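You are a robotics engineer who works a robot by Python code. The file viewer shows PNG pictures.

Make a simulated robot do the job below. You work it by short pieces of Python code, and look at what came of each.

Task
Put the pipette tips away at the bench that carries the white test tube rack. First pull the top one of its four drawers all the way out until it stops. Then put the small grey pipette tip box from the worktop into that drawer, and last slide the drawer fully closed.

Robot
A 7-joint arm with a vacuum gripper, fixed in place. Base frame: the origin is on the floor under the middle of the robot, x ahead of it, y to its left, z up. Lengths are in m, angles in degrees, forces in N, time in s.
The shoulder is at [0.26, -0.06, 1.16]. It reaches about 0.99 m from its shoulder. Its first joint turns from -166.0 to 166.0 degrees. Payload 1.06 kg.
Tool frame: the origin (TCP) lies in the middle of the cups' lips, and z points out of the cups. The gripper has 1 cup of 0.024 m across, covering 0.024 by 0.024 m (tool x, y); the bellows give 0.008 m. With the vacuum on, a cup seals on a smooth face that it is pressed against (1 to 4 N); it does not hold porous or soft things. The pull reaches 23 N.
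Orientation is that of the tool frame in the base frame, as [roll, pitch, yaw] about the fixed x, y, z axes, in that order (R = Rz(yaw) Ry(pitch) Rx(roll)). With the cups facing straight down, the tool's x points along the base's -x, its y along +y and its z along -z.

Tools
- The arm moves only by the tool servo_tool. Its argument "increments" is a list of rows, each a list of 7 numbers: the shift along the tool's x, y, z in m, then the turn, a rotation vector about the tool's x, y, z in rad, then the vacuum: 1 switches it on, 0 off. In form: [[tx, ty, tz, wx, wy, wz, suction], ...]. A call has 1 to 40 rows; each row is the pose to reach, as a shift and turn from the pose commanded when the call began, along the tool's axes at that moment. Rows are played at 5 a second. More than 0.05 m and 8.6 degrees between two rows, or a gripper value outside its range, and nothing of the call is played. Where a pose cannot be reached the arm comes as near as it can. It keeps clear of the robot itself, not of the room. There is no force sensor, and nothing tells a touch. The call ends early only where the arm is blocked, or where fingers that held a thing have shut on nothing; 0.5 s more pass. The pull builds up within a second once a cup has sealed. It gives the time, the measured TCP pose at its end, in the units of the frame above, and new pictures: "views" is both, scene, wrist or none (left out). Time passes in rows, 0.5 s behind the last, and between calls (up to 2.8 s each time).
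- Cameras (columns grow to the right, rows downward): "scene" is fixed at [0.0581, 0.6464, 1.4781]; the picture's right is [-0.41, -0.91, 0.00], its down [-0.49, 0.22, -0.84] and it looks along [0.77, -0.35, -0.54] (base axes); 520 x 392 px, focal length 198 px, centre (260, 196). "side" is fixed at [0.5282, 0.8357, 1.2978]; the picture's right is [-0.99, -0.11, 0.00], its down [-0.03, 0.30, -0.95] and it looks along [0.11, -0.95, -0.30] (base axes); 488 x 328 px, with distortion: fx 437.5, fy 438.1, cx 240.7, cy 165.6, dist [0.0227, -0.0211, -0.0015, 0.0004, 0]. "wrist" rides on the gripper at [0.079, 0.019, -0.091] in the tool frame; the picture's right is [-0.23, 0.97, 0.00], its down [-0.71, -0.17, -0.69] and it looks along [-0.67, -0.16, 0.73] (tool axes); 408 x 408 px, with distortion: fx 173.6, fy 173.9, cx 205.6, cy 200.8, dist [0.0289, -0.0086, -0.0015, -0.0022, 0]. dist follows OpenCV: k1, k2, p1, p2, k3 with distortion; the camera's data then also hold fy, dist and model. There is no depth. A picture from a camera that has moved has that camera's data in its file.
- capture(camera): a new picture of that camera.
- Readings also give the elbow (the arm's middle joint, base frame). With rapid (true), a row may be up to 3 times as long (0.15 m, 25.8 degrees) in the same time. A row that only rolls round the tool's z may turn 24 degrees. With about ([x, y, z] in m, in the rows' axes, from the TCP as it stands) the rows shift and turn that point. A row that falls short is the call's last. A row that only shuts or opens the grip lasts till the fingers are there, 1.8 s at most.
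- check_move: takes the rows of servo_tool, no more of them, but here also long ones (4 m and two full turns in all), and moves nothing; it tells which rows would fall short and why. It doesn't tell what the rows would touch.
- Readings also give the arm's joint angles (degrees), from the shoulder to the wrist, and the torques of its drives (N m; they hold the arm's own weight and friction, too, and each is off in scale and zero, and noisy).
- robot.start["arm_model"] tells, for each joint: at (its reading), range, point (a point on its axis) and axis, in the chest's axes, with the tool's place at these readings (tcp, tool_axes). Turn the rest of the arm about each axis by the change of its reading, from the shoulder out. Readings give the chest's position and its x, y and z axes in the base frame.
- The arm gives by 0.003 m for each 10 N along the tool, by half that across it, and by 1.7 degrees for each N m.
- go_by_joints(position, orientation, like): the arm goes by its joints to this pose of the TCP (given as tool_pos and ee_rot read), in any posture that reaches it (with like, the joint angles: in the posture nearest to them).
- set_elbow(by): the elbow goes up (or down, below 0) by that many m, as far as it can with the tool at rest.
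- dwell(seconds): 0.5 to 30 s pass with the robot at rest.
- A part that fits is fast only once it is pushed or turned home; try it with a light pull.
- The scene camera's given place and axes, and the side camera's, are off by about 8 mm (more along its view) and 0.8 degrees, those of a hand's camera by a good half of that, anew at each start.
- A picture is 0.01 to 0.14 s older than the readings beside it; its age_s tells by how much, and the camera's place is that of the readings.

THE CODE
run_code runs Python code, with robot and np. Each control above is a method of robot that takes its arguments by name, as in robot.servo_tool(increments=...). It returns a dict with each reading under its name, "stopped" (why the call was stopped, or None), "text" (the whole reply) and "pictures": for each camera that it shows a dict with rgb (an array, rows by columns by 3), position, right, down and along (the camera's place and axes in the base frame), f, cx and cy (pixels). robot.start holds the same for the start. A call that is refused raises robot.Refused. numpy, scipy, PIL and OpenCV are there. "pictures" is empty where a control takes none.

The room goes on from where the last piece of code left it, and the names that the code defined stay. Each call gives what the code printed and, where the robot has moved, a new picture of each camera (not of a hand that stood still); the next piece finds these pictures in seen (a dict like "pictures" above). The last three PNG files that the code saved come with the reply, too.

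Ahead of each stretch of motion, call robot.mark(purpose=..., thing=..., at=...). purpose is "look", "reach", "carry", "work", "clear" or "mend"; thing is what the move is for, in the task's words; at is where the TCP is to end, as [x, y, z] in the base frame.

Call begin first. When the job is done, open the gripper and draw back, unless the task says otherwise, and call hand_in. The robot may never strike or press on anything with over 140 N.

Request:
begin()

```text
The code runs in /workdir/runs/start0.
time_s: 0.0
tool_pos: [0.5908, -0.0158, 1.1622]
ee_rot: [180.0, -0.1, 180.0]
joint angles: [-15.4, -2.1, 4.0, 133.4, 0.2, 48.7, 19.2]
joint torques: [-0.34, -7.66, -0.48, -6.26, -0.53, 0.02, -0.07]
elbow: [0.2801, -0.0525, 1.5767]
chest position: [0.261, -0.0008, 1.16]
chest axes: [[1.0, 0.0004, -0.0009], [-0.0004, 1.0, 0.0001], [0.0009, -0.0001, 1.0]]
at 0 s; pictures: scene, wrist, side
```

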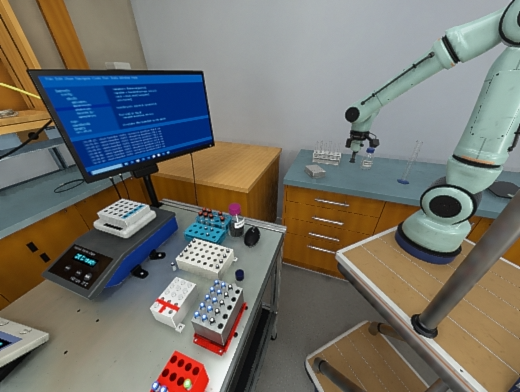

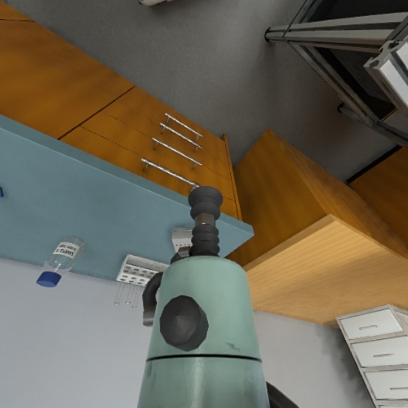

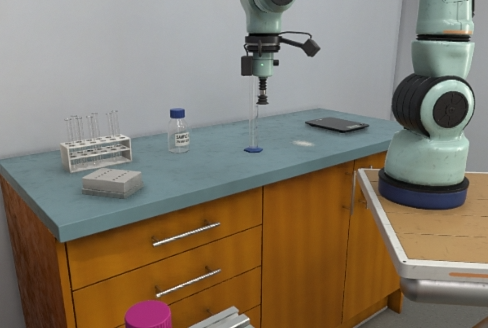

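```python
import cv2
from PIL import Image
s=robot.start
print(s.keys())
print(s['text'])
print(s['arm_model'])
for k,p in s['pictures'].items():
    print(k,{a:b for a,b in p.items() if a!='rgb'})
    im=Image.fromarray(p['rgb']); im.resize((im.width*3,im.height*3),Image.LANCZOS).save(k+'.png')
print([m for m in dir(robot) if not m.startswith('_')])
```

```text
dict_keys(['stopped', 'text', 'time_s', 'tool_pos', 'ee_rot', 'joint angles', 'joint torques', 'elbow', 'chest position', 'chest axes', 'pictures', 'arm_model'])
time_s: 0.0
tool_pos: [0.5908, -0.0158, 1.1622]
ee_rot: [180.0, -0.1, 180.0]
joint angles: [-15.4, -2.1, 4.0, 133.4, 0.2, 48.7, 19.2]
joint torques: [-0.34, -7.66, -0.48, -6.26, -0.53, 0.02, -0.07]
elbow: [0.2801, -0.0525, 1.5767]
chest position: [0.261, -0.0008, 1.16]
chest axes: [[1.0, 0.0004, -0.0009], [-0.0004, 1.0, 0.0001], [0.0009, -0.0001, 1.0]]
{'at': [-15.41, -2.09, 3.99, 133.44, 0.19, 48.65, 19.24], 'range': [[-164.0, 164.0], [-84.0, 118.0], [-147.0, 147.0], [2.0, 147.0], [-164.0, 164.0], [-115.0, 115.0], [-172.0, 172.0]], 'point': [[-0.0009, -0.0598, -0.1494], [-0.0011, -0.0598, 0.0006], [-0.0055, -0.061, 0.1245], [0.0213, -0.0506, 0.4152], [0.1291, -0.0128, 0.3674], [0.3284, -0.0154, 0.2029], [0.3284, -0.0154, 0.1329]], 'axis': [[0.0009, -0.0001, -1.0], [-0.2658, 0.964, -0.0004], [-0.0361, -0.0095, 0.9993], [-0.3321, 0.9432, -0.003], [0.7092, 0.2476, -0.66], [-0.33, 0.944, -0.0005], [0.0009, -0.0002, -1.0]], 'slides': [False, False, False, False, False, False, False], 'tcp': [0.3286, -0.0154, 0.0049], 'tool_axes': [[-1.0, -0.0005, -0.0009], [-0.0005, 1.0, -0.0002], [0.0009, -0.0002, -1.0]]}
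scene {'position': array([0.0581, 0.6464, 1.4781]), 'right': array([-0.4115, -0.9114,  0.    ]), 'down': array([-0.4898,  0.2211, -0.8433]), 'along': array([ 0.7686, -0.3471, -0.5374]), 'f': 197.5, 'cx': 260.0, 'cy': 196.0, 'age_s': 0.038}
wrist {'position': array([0.5099, 0.003 , 1.2534]), 'right': array([0.2328, 0.9726, 0.001 ]), 'down': array([ 0.7098, -0.1707,  0.6835]), 'along': array([ 0.6648, -0.1584, -0.7301]), 'f': 173.6, 'cx': 205.6, 'cy': 200.8, 'fy': 173.9, 'dist': array([ 0.0289, -0.0086, -0.0015, -0.0022,  0.    ]), 'model': 'radial', 'age_s': 0.041}
side {'position': array([0.5282, 0.8357, 1.2978]), 'right': array([-0.9938, -0.1116,  0.    ]), 'down': array([-0.0338,  0.3013, -0.9529]), 'along': array([ 0.1063, -0.947 , -0.3032]), 'f': 437.5, 'cx': 240.7, 'cy': 165.6, 'fy': 438.1, 'dist': array([ 0.0227, -0.0211, -0.0015,  0.0004,  0.    ]), 'model': 'radial', 'age_s': 0.027}
['Refused', 'start']
at 0 s; pictures: scene.png, wrist.png, side.png
```

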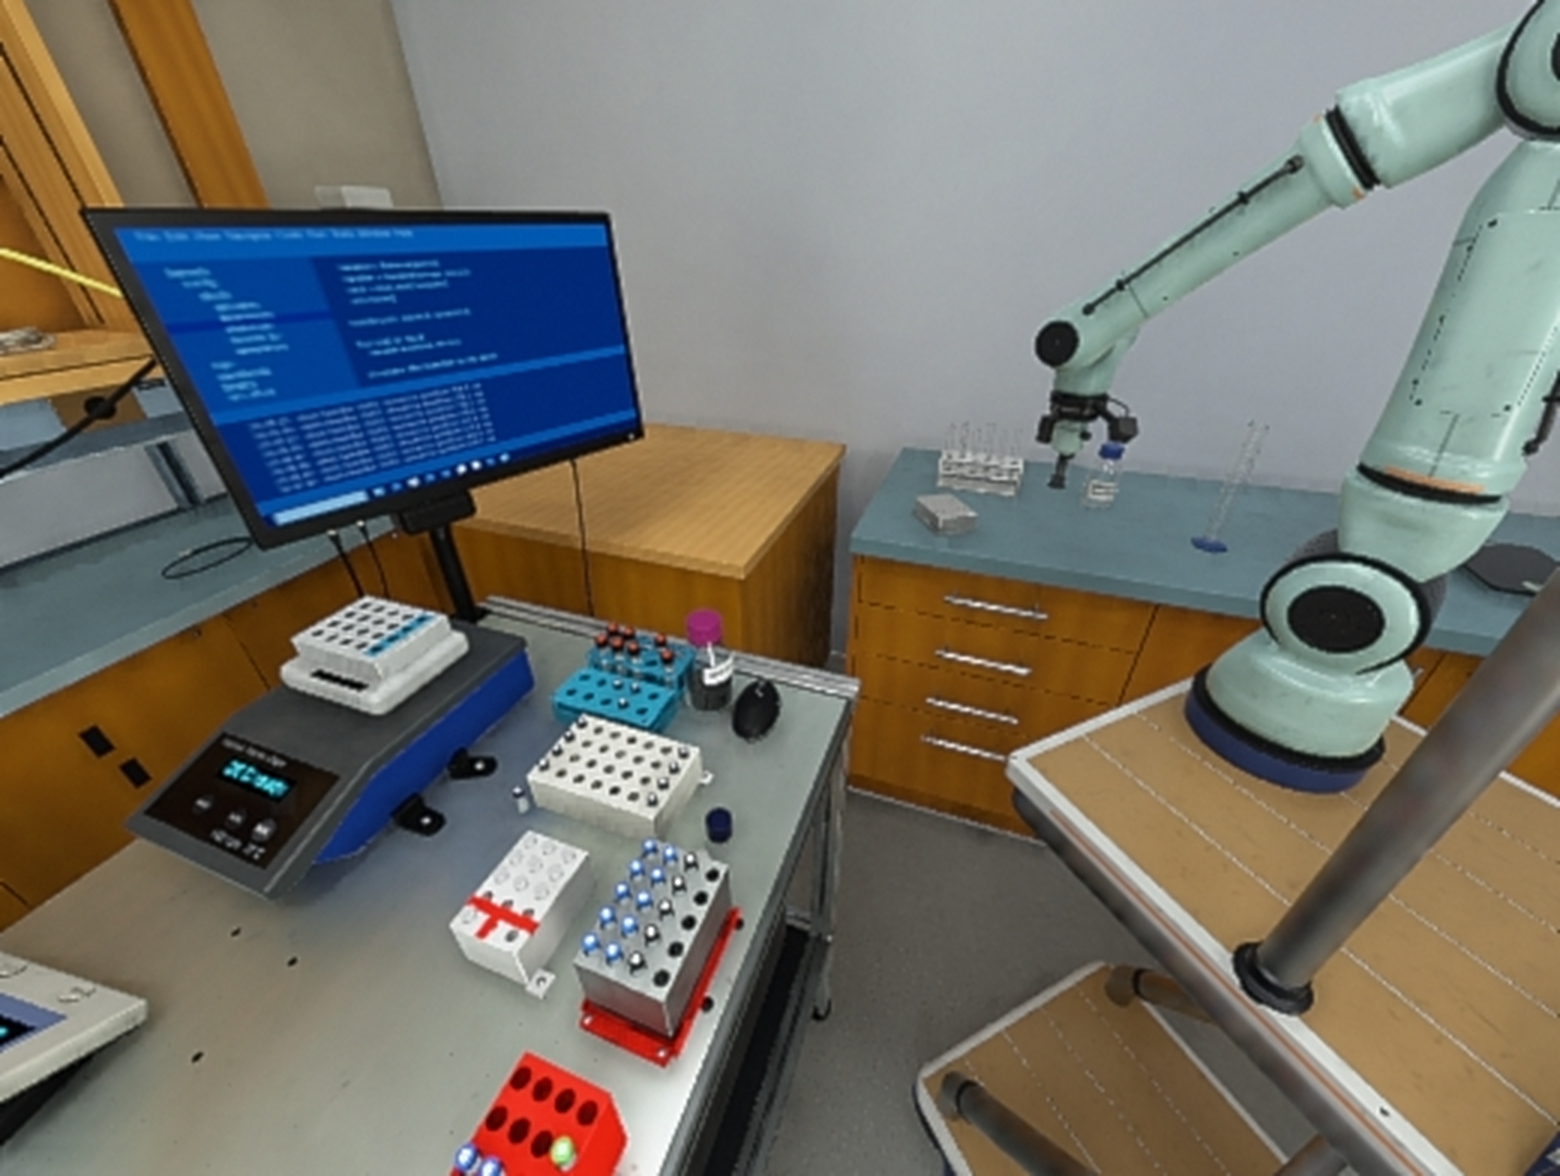

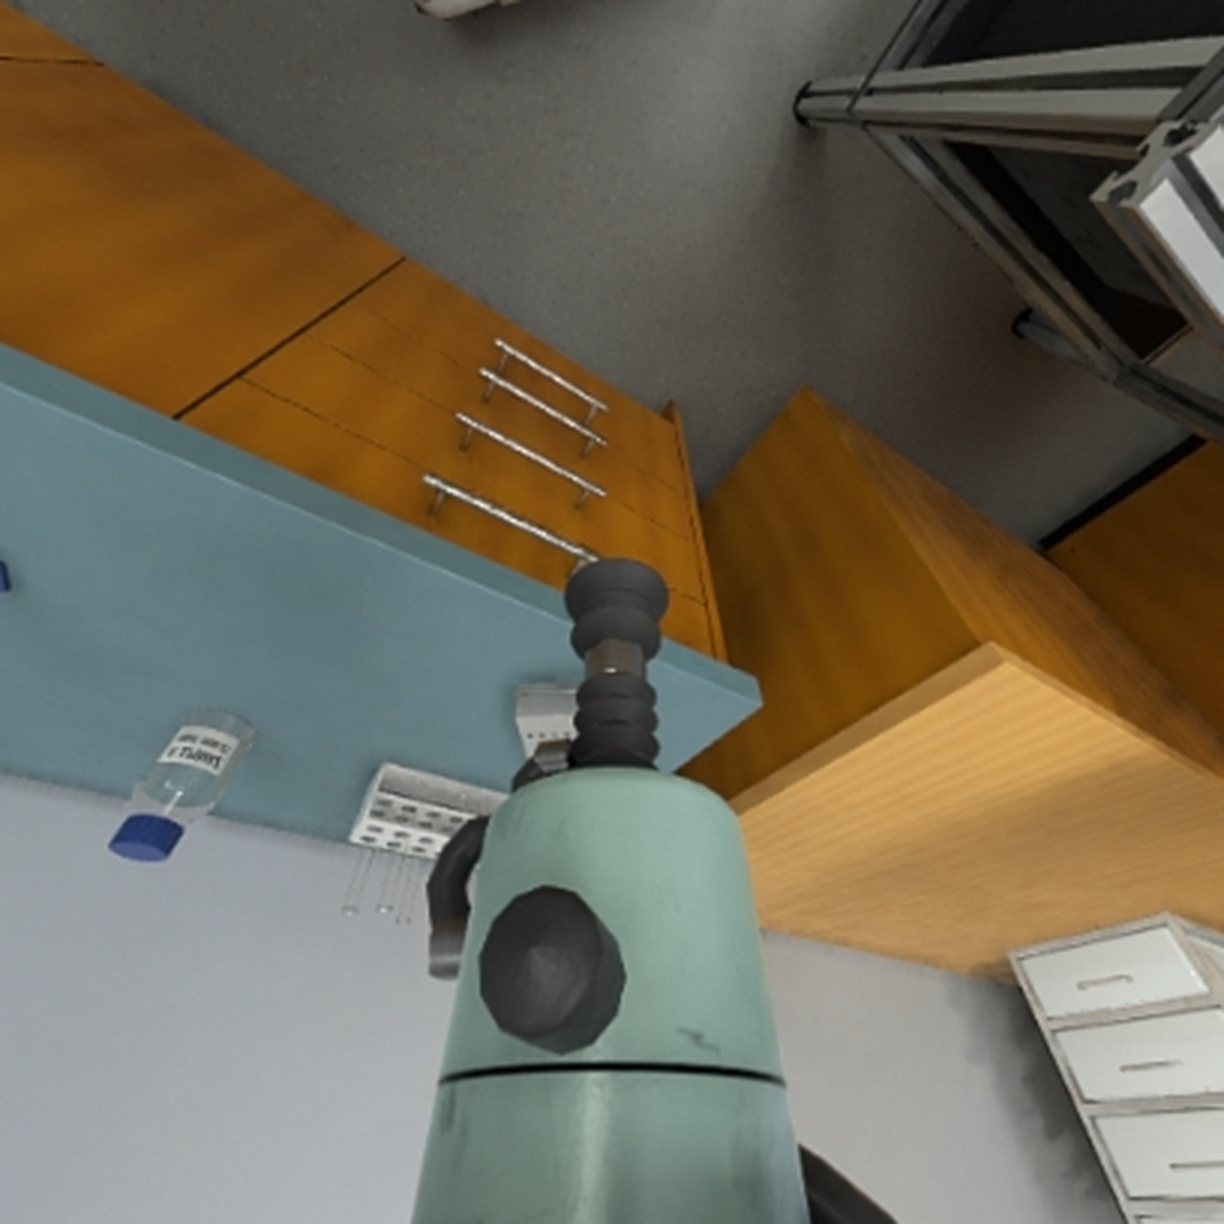

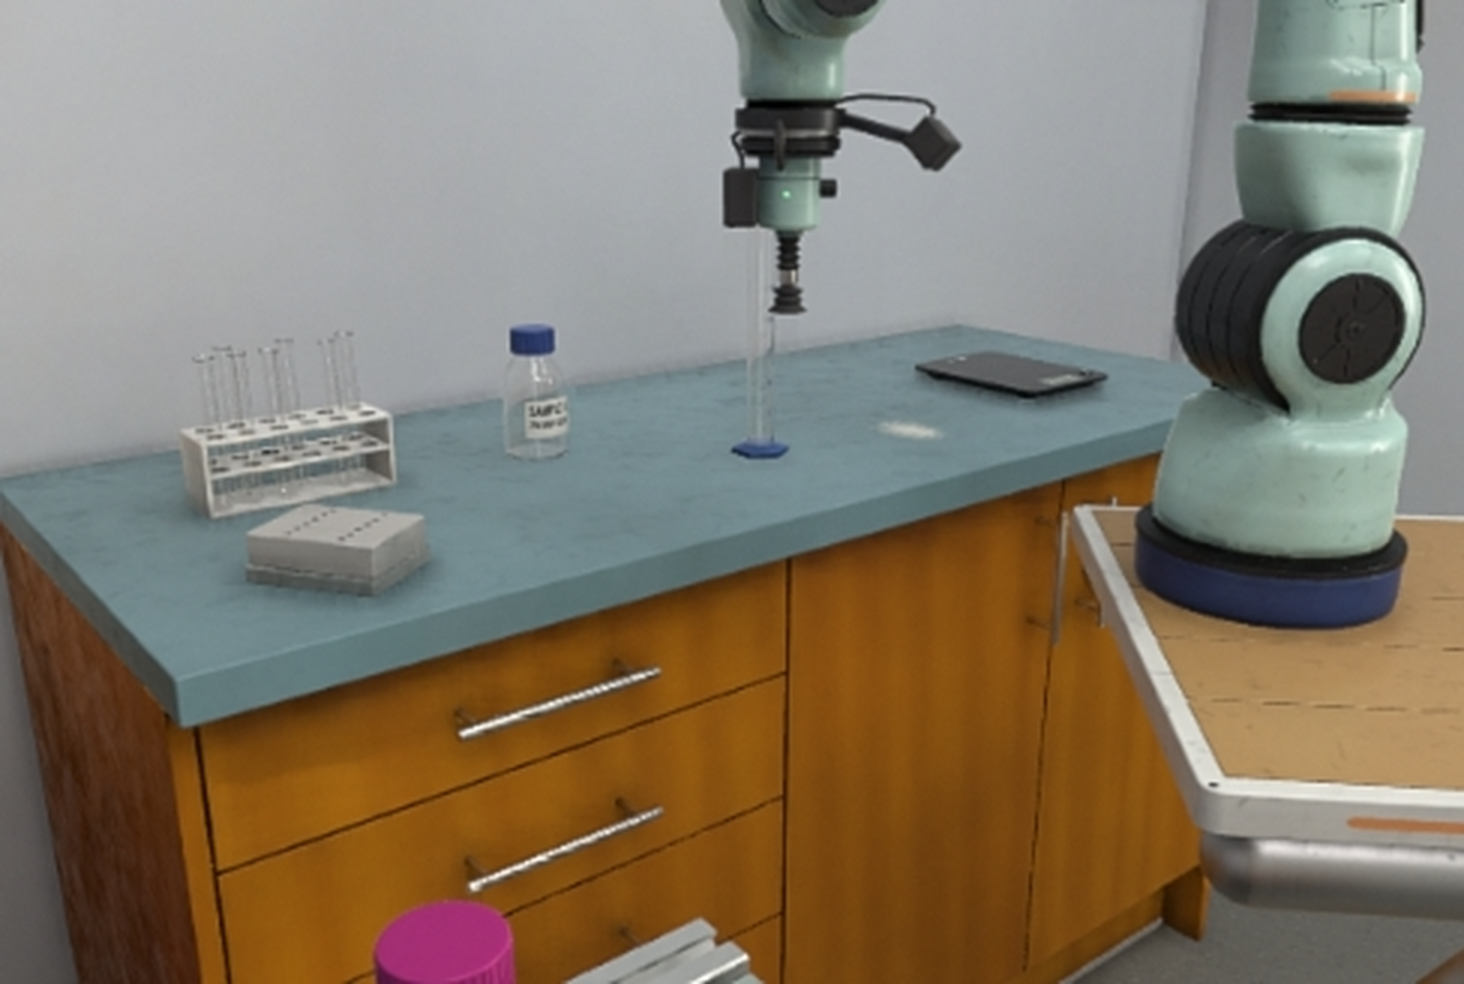

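```python
from scipy.spatial.transform import Rotation as Rot
from scipy.optimize import least_squares
from PIL import ImageDraw
def K(p): return np.array([[p['f'],0,p['cx']],[0,p.get('fy',p['f']),p['cy']],[0,0,1.]])
def Rc(p):
    R=np.array([p['right'],p['down'],p['along']]).T
    u,_,vt=np.linalg.svd(R); return u@vt
def ray(p,uv):
    d=np.array(p.get('dist',np.zeros(5)),float)
    x=cv2.undistortPoints(np.array([[uv]],float),K(p),d)[0,0]
    v=Rc(p)@np.array([x[0],x[1],1]); return np.array(p['position'],float),v/np.linalg.norm(v)
def proj(p,X):
    X=np.atleast_2d(np.array(X,float)); Y=(X-p['position'])@Rc(p)
    d=np.array(p.get('dist',np.zeros(5)),float)
    return cv2.projectPoints(Y,np.zeros(3),np.zeros(3),K(p),d)[0][:,0]
def tri(obs):
    A=np.zeros((3,3));b=np.zeros(3)
    for p,uv in obs:
        o,v=ray(p,uv);M=np.eye(3)-np.outer(v,v);A+=M;b+=M@o
    X=np.linalg.solve(A,b)
    return X,[np.round(proj(p,X)[0]-uv,1) for p,uv in obs]
def onz(p,uv,z):
    o,v=ray(p,uv);return o+v*(z-o[2])/v[2]
def crop(p,x0,y0,x1,y1,name,k=None,pts=None,step=10,img=None):
    a=p['rgb'] if img is None else img
    if k is None:k=int(1200/max(x1-x0,y1-y0))
    im=Image.fromarray(a[y0:y1,x0:x1]).resize(((x1-x0)*k,(y1-y0)*k),Image.BICUBIC)
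    d=ImageDraw.Draw(im)
    for x in range((x0//step+1)*step,x1,step):
        X=(x-x0+.5)*k; d.line([X,0,X,10],fill=(255,255,0)); d.text((X+2,10),str(x),fill=(255,255,0))
        for y in range((y0//step+1)*step,y1,step):
            Y=(y-y0+.5)*k; d.ellipse([X-1,Y-1,X+1,Y+1],fill=(255,255,0))
    for y in range((y0//step+1)*step,y1,step):
        Y=(y-y0+.5)*k; d.line([0,Y,10,Y],fill=(255,255,0)); d.text((12,Y-4),str(y),fill=(255,255,0))
    if pts is not None:
        for u,v in pts:
            X=(u-x0+.5)*k;Y=(v-y0+.5)*k; d.ellipse([X-3,Y-3,X+3,Y+3],outline=(255,0,0))
    im.save(name+'.png')
def avg(cam,n=8):
    L=[robot.capture(camera=cam)['pictures'][cam] for i in range(n)]
    p=dict(L[-1]); p['rgb']=np.mean([q['rgb'].astype(float) for q in L],0).round().astype(np.uint8); return p
P0=s['pictures']
crop(P0['side'],40,150,280,310,'a',k=6)
crop(P0['scene'],270,130,400,270,'b',k=9)
crop(P0['wrist'],40,70,280,300,'c',k=6)
```

```text
at 0 s; pictures: a.png, b.png, c.png
```

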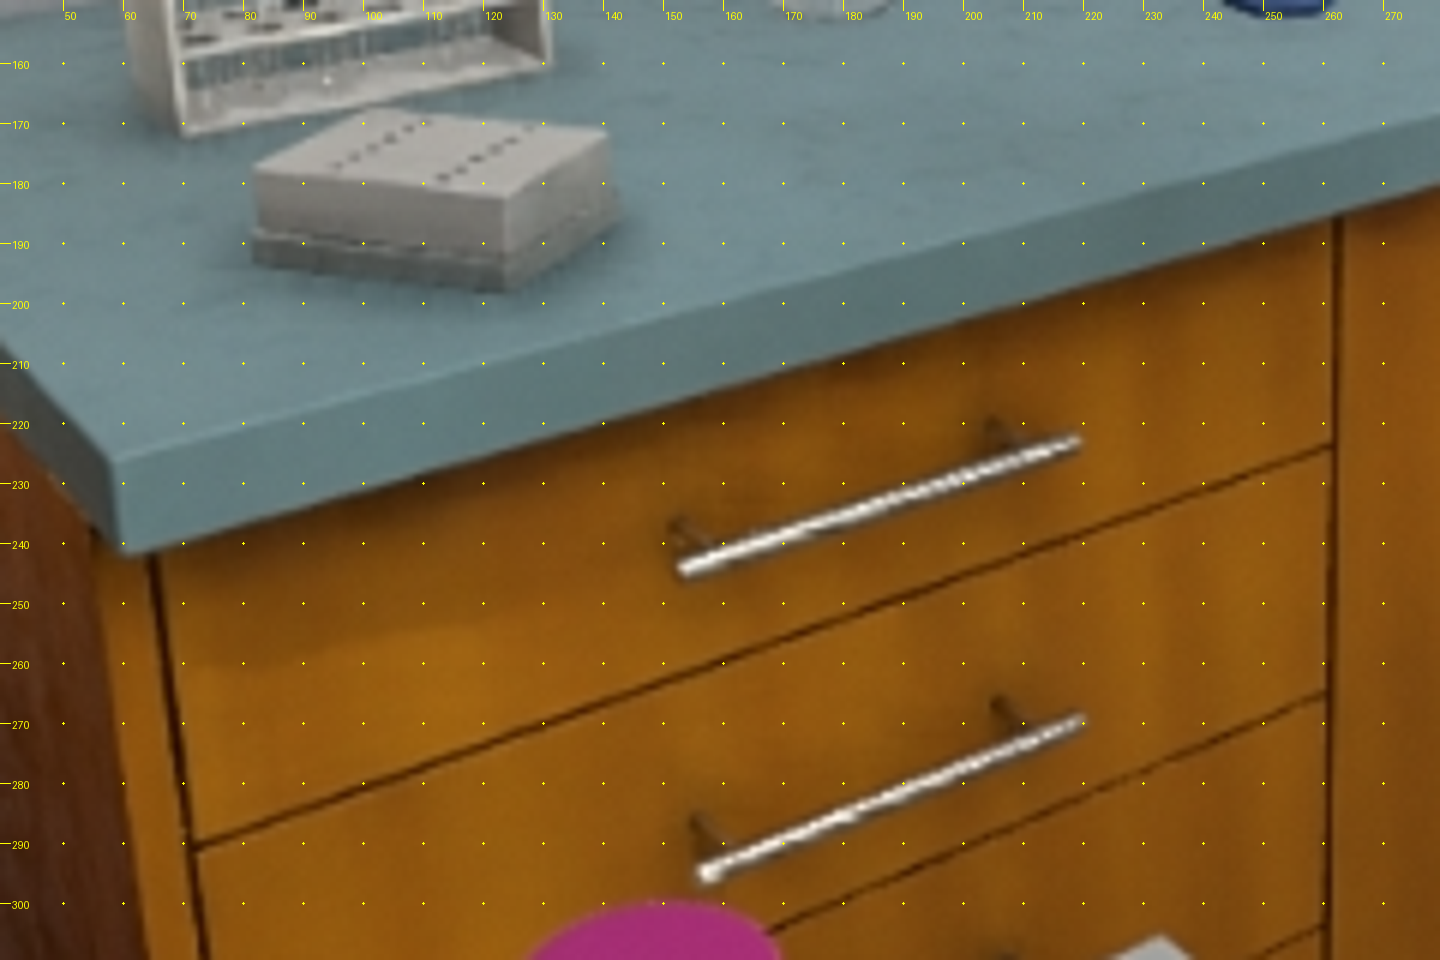

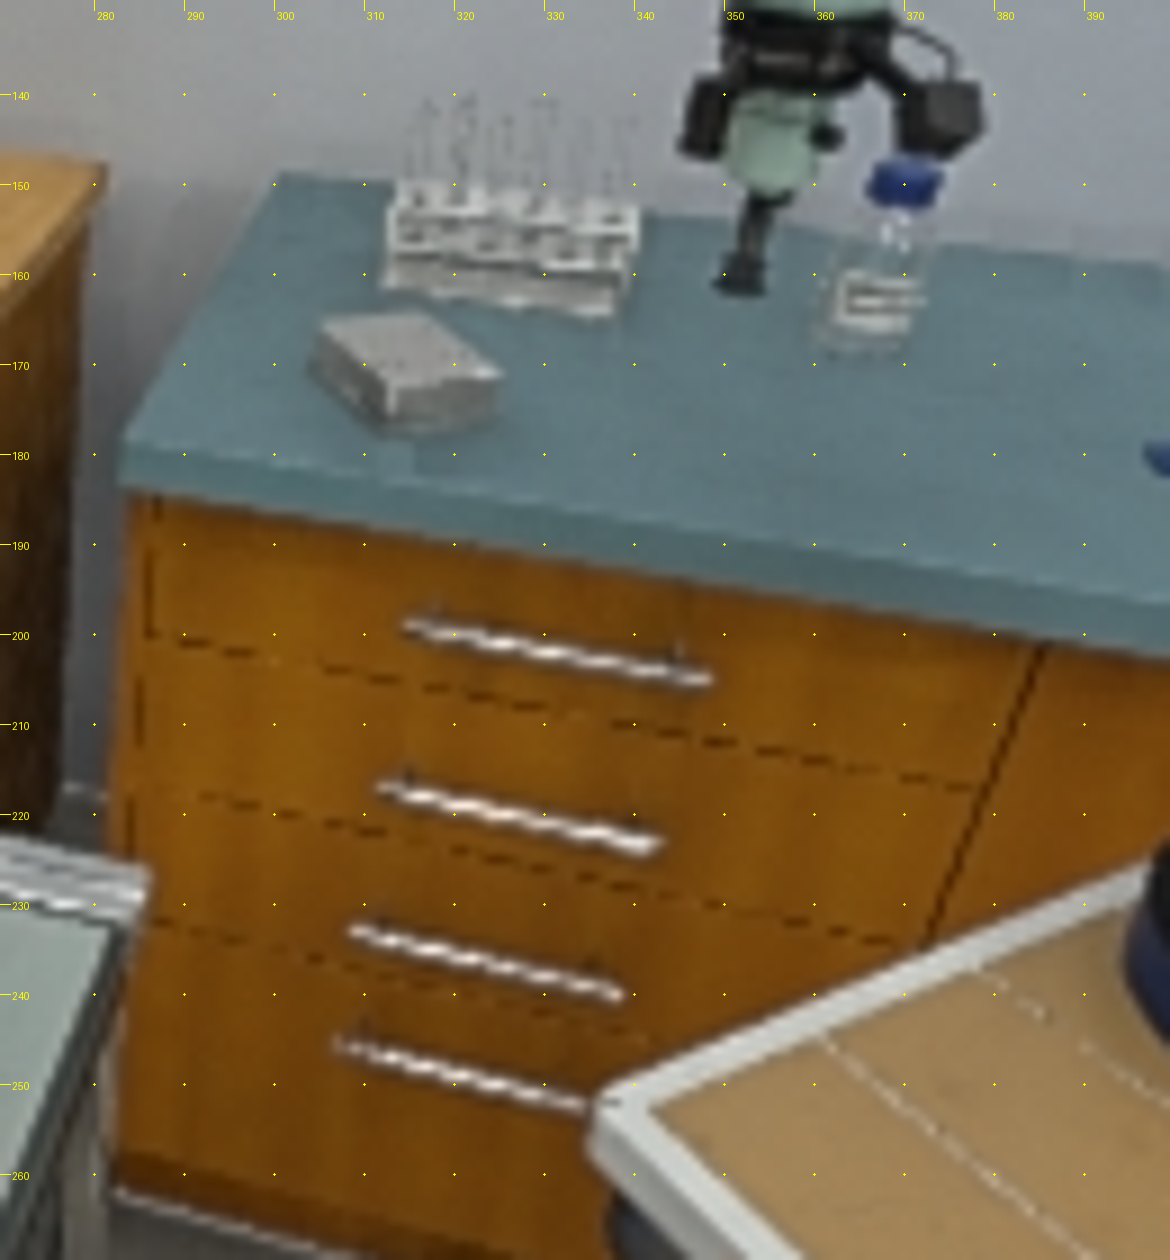

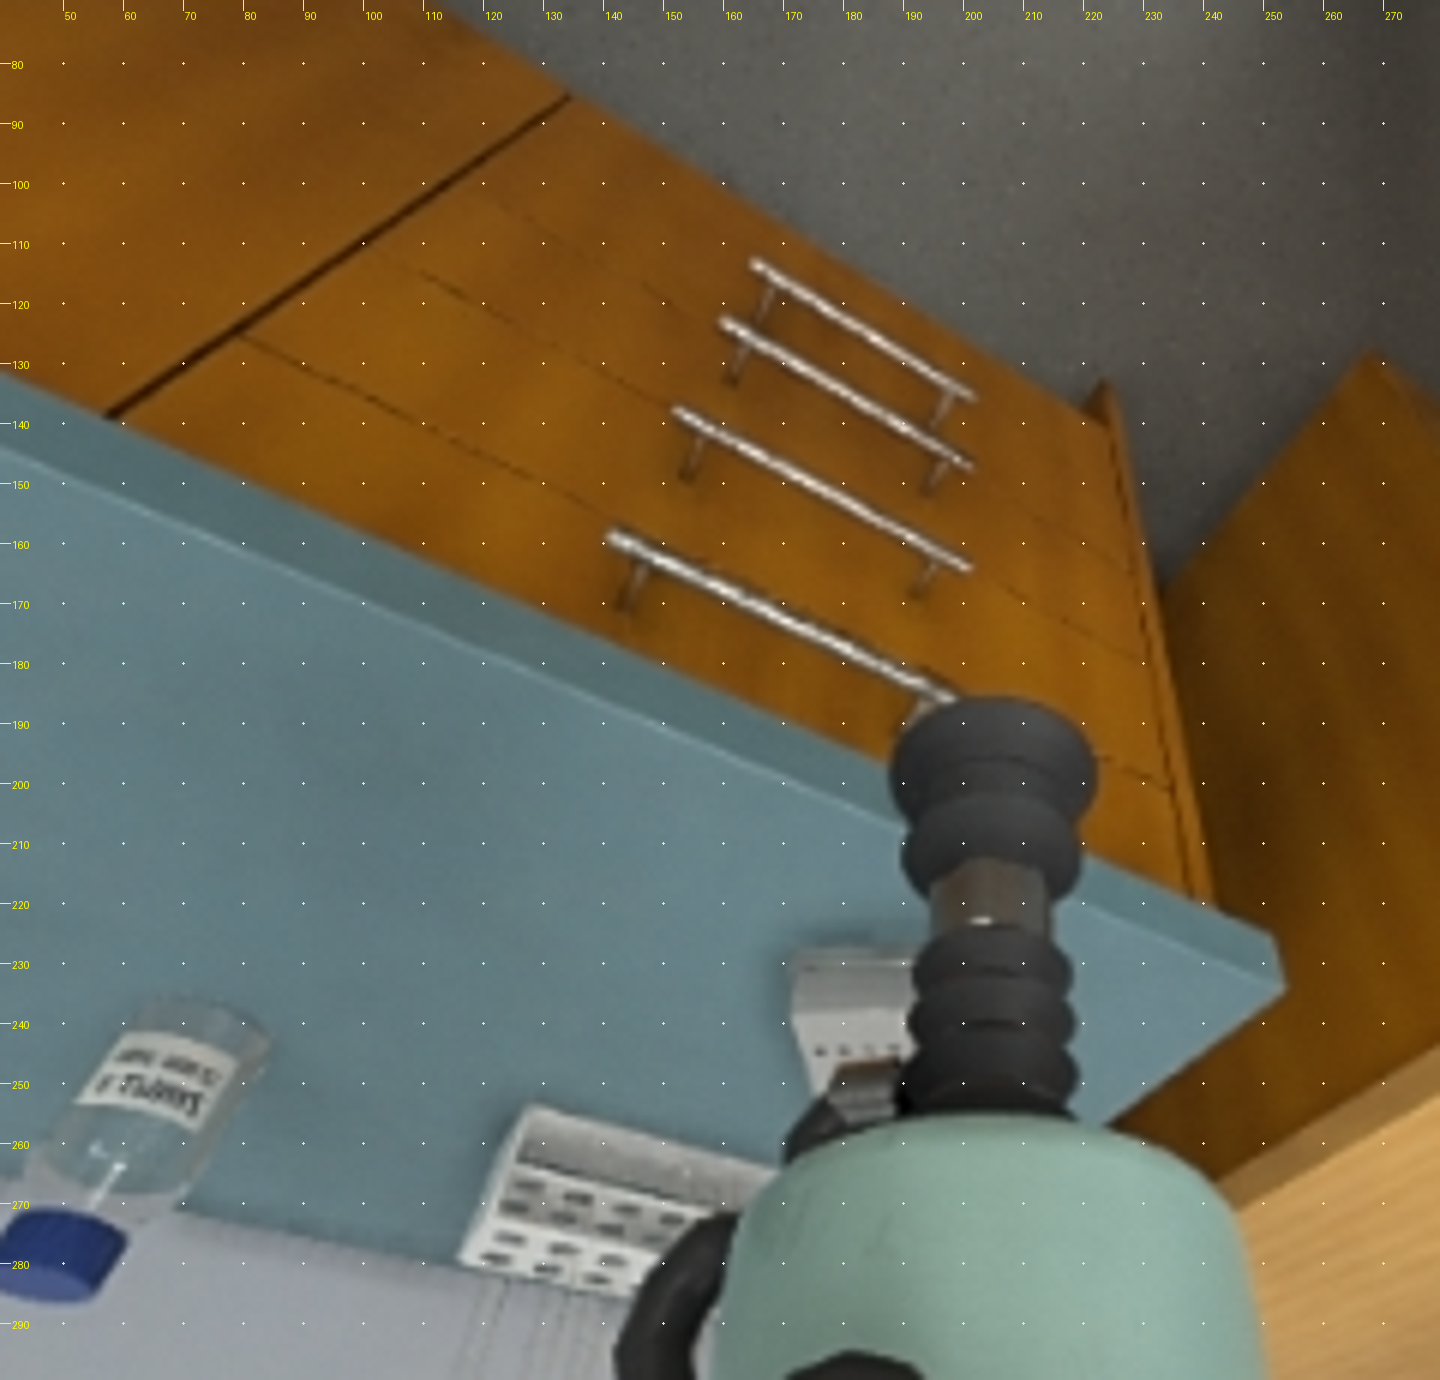

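```python
OBS={
'wt_top':dict(side=(58.2,226.7),scene=(283.3,178.1),wrist=(254,234.2)),
'wt_bot':dict(side=(59.7,242.2),scene=(282.8,183.4),wrist=(251.5,225.5)),
'd1BL':dict(side=(71.5,291.3),scene=(285.9,200.2),wrist=(234.7,201.3)),
'd1BR':dict(side=(261.7,223.5),scene=(379.1,217.3),wrist=(79,124.7)),
'd2BR':dict(side=(261,264.5),scene=(372.2,235),wrist=(99.8,110.3)),
'h1L':dict(side=(152.8,244.5),scene=(314.4,198.8)),
'h1R':dict(side=(219.5,222.8),scene=(348.6,205),wrist=(140.8,158.7)),
'h2L':dict(side=(156.5,295.3),scene=(311.5,216.8),wrist=(201.3,164.3)),
'h2R':dict(side=(220.2,269.2),scene=(342.8,223.5),wrist=(151.7,137.7)),
'h3L':dict(scene=(308.3,232.7),wrist=(201.7,147.3)),
'h3R':dict(scene=(338.7,240.2),wrist=(159.5,122.8)),
'h4L':dict(scene=(306.5,245.5),wrist=(202.2,136)),
'p1R':dict(side=(205.2,220.8),wrist=(143.5,171.2)),
'p2R':dict(side=(206.3,267.3),wrist=(154,149.5)),
'p2L':dict(side=(156,286.8),wrist=(192.3,169)),
'bx_l':dict(side=(81.8,177.2),scene=(304.6,165)),
'bx_n':dict(side=(123.7,182.2),scene=(313,172.3)),
'bx_r':dict(side=(140.8,171.2),scene=(325.4,171),wrist=(171.5,238.5)),
'bx_f':dict(side=(102,167.5),scene=(315.8,164.3)),
'cap':dict(side=(177,109.5),scene=(370.3,148.3),wrist=(47,283)),
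}
for k,o in OBS.items():
    X,r=tri([(P0[c],uv) for c,uv in o.items()]);print(k,X.round(4),r)
for c in P0: print(c,proj(P0[c],s['tool_pos']))
crop(P0['side'],220,10,340,120,'a',k=10,pts=proj(P0['side'],s['tool_pos']))
crop(P0['side'],70,155,150,205,'b',k=16)
```

```text
wt_top [1.0054 0.052  0.9043] [array([-3.5, -2.1]), array([0.8, 0.2]), array([ 0.6, -1.8])]
wt_bot [1.0074 0.0513 0.8664] [array([-3.4, -1.4]), array([0.9, 0. ]), array([ 0.7, -1.6])]
d1BL [1.021  0.009  0.7177] [array([-3.2, -1.1]), array([ 0.7, -0.1]), array([ 0.4, -1.5])]
d1BR [ 0.6083 -0.3923  0.7275] [array([-2.3, -2.3]), array([0.8, 1. ]), array([ 1.1, -1.1])]
d2BR [ 0.6095 -0.3989  0.5803] [array([-2.4, -1.9]), array([0.7, 0.8]), array([ 0.7, -1.1])]
h1L [ 0.8434 -0.0747  0.8064] [array([-0.8, -2. ]), array([-0.1,  0.8])]
h1R [ 0.7145 -0.2354  0.7965] [array([-3. , -2.3]), array([0.9, 0.8]), array([ 1. , -1.6])]
h2L [ 0.8558 -0.0945  0.6523] [array([-3.2, -2. ]), array([0.7, 0.5]), array([ 0.5, -1.4])]
h2R [ 0.715 -0.235  0.653] [array([-3. , -1.8]), array([1.1, 0.7]), array([ 1.1, -1.2])]
h3L [ 0.8663 -0.0979  0.5021] [array([0.3, 0.2]), array([0.4, 0.5])]
h3R [ 0.7207 -0.241   0.504 ] [array([0.3, 0.1]), array([0.4, 0.3])]
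h4L [ 0.8646 -0.0981  0.3772] [array([0.1, 0.1]), array([0.1, 0.1])]
p1R [ 0.7559 -0.2556  0.7884] [array([-2.2, -1.4]), array([-0.5, -2.3])]
p2R [ 0.7567 -0.2547  0.6426] [array([-2.4, -1.2]), array([-0.5, -2.1])]
p2L [ 0.8689 -0.1387  0.6463] [array([-2.3, -1.5]), array([-0.3, -1.8])]
bx_l [ 1.015  -0.1014  0.9588] [array([-0.7, -1.5]), array([0. , 0.6])]
bx_n [ 0.9067 -0.086   0.9567] [array([-0.8, -1.8]), array([-0. ,  0.7])]
bx_r [ 0.9068 -0.1911  0.9489] [array([-2.6, -1.6]), array([1.2, 0.1]), array([ 1.5, -1.7])]
bx_f [ 0.9967 -0.1761  0.9587] [array([-0.5, -1. ]), array([0. , 0.4])]
cap [ 0.8861 -0.5139  1.0523] [array([-0.9, -2.2]), array([1.3, 0.5]), array([ 4.3, -1.6])]
scene [[353.81627885 161.59439509]]
wrist [[206.2457507  198.40814868]]
side [[257.51877649  99.11206391]]
at 0 s; pictures: a.png, b.png
```

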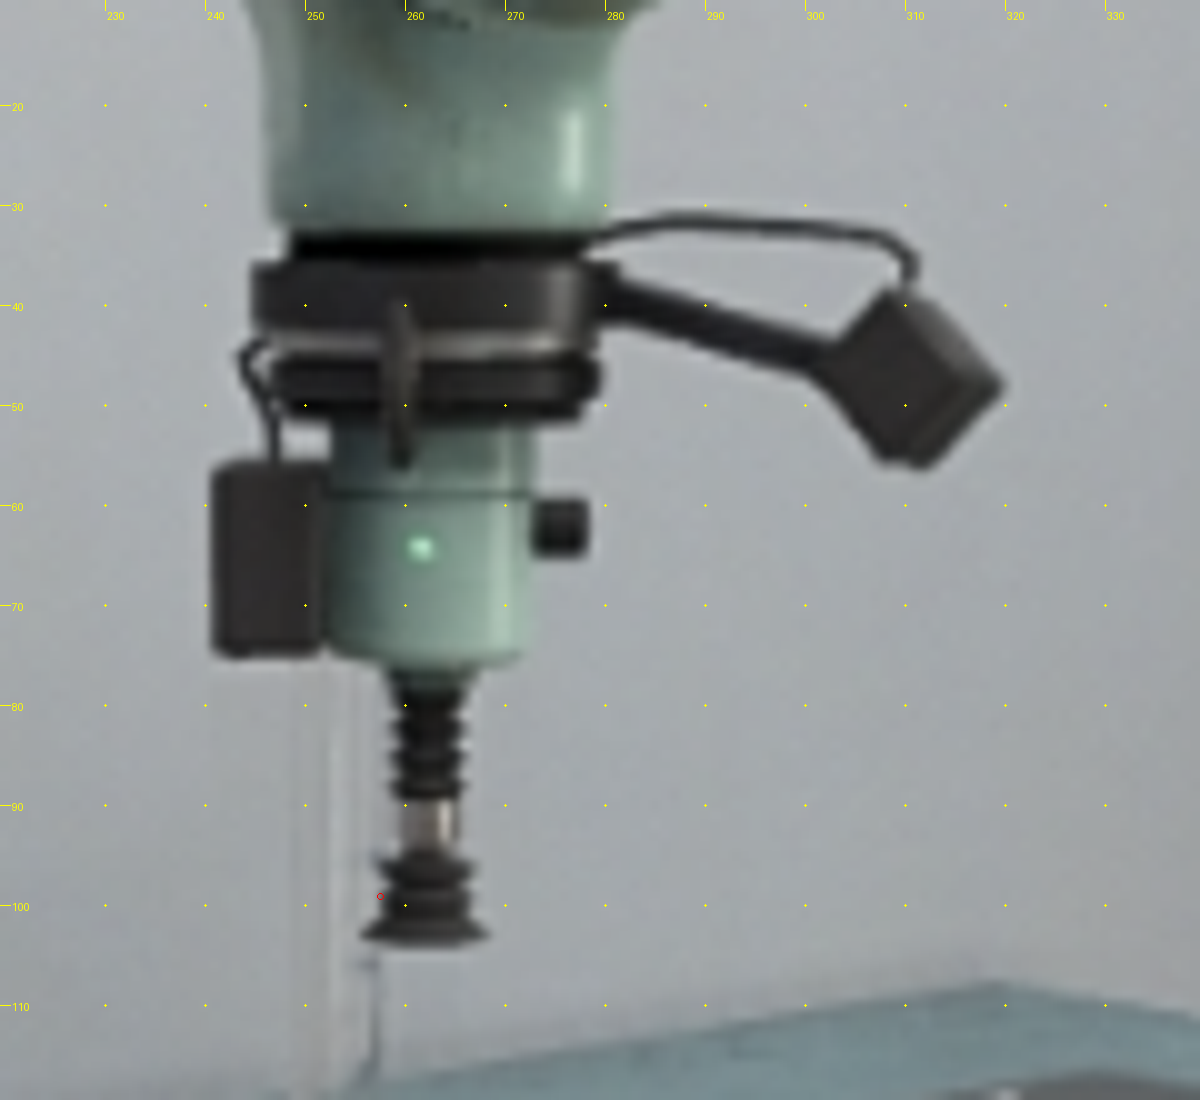

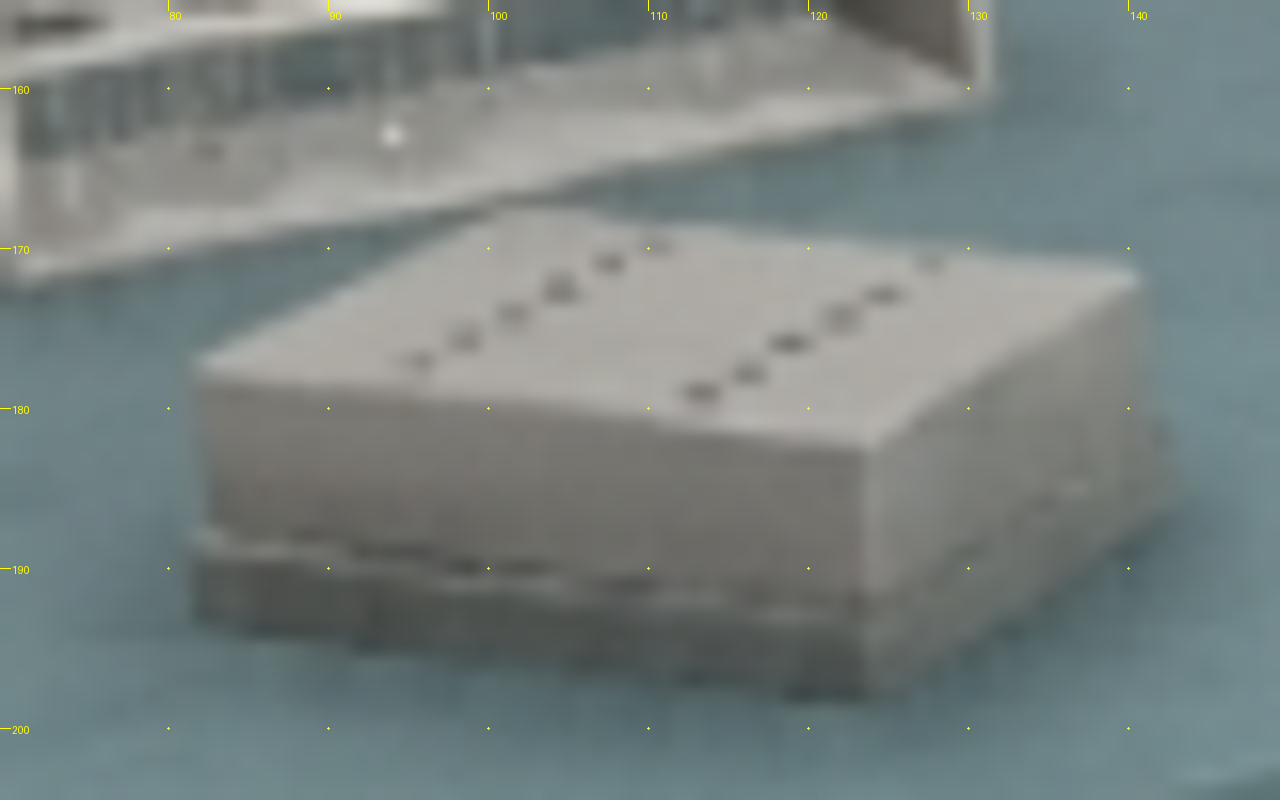

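```python
def corr(p,c):
    q=dict(p);R=Rc(p);R2=R@Rot.from_rotvec(c[3:6]).as_matrix()
    q['position']=np.array(p['position'])+R@c[:3];q['right'],q['down'],q['along']=R2.T;return q
# cabinet frame: origin d1BL on face (x,y), u along the face to the right, n out of the face
names=['ox','oy','yaw','W','z1','z2','wu','wn','zt','zb','hL','hR','hn','h1','h2','h3','h4','pL','pR','bx','by','bz','bl','bw','ba']
x0=dict(ox=1.021,oy=.009,yaw=np.radians(224),W=.575,z1=.72,z2=.58,wu=-.02,wn=.04,zt=.9,zb=.865,hL=.19,hR=.39,hn=.04,h1=.79,h2=.65,h3=.5,h4=.37,pL=.21,pR=.37,bx=.955,by=-.135,bz=.95,bl=.11,bw=.085,ba=-.1)
def model(m):
    u=np.array([np.cos(m['yaw']),np.sin(m['yaw']),0]);n=np.array([u[1],-u[0],0]);o=np.array([m['ox'],m['oy'],0])
    C=lambda a,b,z:o+a*u+b*n+np.array([0,0,z])
    e1=np.array([np.cos(m['ba']),np.sin(m['ba']),0])*m['bl']/2;e2=np.array([-np.sin(m['ba']),np.cos(m['ba']),0])*m['bw']/2;b=np.array([m['bx'],m['by'],m['bz']])
    D=dict(wt_top=C(m['wu'],m['wn'],m['zt']),wt_bot=C(m['wu'],m['wn'],m['zb']),d1BL=C(0,0,m['z1']),d1BR=C(m['W'],0,m['z1']),d2BR=C(m['W'],0,m['z2']),d2BL=C(0,0,m['z2']),
     bx_l=b+e1+e2,bx_n=b-e1+e2,bx_r=b-e1-e2,bx_f=b+e1-e2)
    for i in '1234':
        for sd in 'LR':
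            D['h'+i+sd]=C(m['h'+sd],m['hn'],m['h'+i]);D['p'+i+sd]=C(m['p'+sd],0,m['h'+i])
    return D,C,u,n
CAMS=['side','scene','wrist']
ALL=[(c,P0[c],k,uv,1.0 if k.startswith('bx') else .6) for k,o in OBS.items() if k!='cap' for c,uv in o.items()]
tp=np.array(s['tool_pos'])
ALL+=[('side',P0['side'],tp,(262,102.8),.5),('scene',P0['scene'],tp,(351.7,161.5),.5),('wrist',P0['wrist'],tp,(205,198.7),1)]
def fit(show=True):
    def res(x,out=False):
        m=dict(zip(names,x));D=model(m)[0];cs={c:x[len(names)+6*i:len(names)+6*i+6] for i,c in enumerate(CAMS)}
        r=[]
        for c,p,k,uv,sg in ALL:
            e=(proj(corr(p,cs[c]),D[k] if isinstance(k,str) else k)[0]-uv);r+=list(e/sg)
            if out and np.abs(e).max()>1:print(c,k,e.round(1))
        for c in CAMS:
            f=.55 if c=='wrist' else 1
            r+=list(cs[c]/(f*np.array([.005,.005,.009,.009,.009,.009])))
        return np.array(r)
    sol=least_squares(res,[x0[k] for k in names]+[0]*18,x_scale=.01)
    res(sol.x,show);sd=np.sqrt(np.diag(np.linalg.inv(sol.jac.T@sol.jac)))
    m=dict(zip(names,sol.x));cs={c:sol.x[len(names)+6*i:len(names)+6*i+6] for i,c in enumerate(CAMS)}
    if show:
        print({k:(round(v,4),round(e,4)) for (k,v),e in zip(m.items(),sd)});print({c:v.round(4) for c,v in cs.items()},np.degrees(m['yaw']))
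    return m,cs
np.set_printoptions(suppress=True,precision=4,legacy='1.25',linewidth=160)
M,CS=fit();D,C,U,N=model(M);print(U,N)
Q={c:corr(P0[c],CS[c]) for c in CAMS}
crop(P0['side'],330,140,488,328,'a',k=6)
crop(P0['scene'],220,190,520,392,'b',k=5)
crop(P0['wrist'],100,0,408,200,'c',k=5)
```

```text
{'ox': (1.02, 0.0048), 'oy': (0.0104, 0.003), 'yaw': (3.9296, 0.0054), 'W': (0.5791, 0.005), 'z1': (0.7258, 0.0047), 'z2': (0.585, 0.0061), 'wu': (-0.0199, 0.0014), 'wn': (0.0363, 0.0028), 'zt': (0.9069, 0.0032), 'zb': (0.8709, 0.0035), 'hL': (0.1904, 0.0022), 'hR': (0.391, 0.0035), 'hn': (0.0376, 0.0013), 'h1': (0.7972, 0.004), 'h2': (0.6535, 0.0052), 'h3': (0.5094, 0.0069), 'h4': (0.3854, 0.0088), 'pL': (0.2095, 0.0025), 'pR': (0.3695, 0.0034), 'bx': (0.9738, 0.0048), 'by': (-0.1621, 0.0054), 'bz': (0.9521, 0.0035), 'bl': (0.1146, 0.0037), 'bw': (0.0851, 0.0039), 'ba': (-0.1682, 0.0306)}
{'side': array([-0.0051, -0.0025,  0.0011,  0.0054, -0.004 ,  0.0003]), 'scene': array([ 0.002 ,  0.0015, -0.0038,  0.0043,  0.003 ,  0.0069]), 'wrist': array([ 0.0007, -0.0001, -0.0002,  0.0013,  0.0006, -0.0038])} 225.14857384183253
[-0.7053 -0.7089  0.    ] [-0.7089  0.7053  0.    ]
at 0 s; pictures: a.png, b.png, c.png
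```

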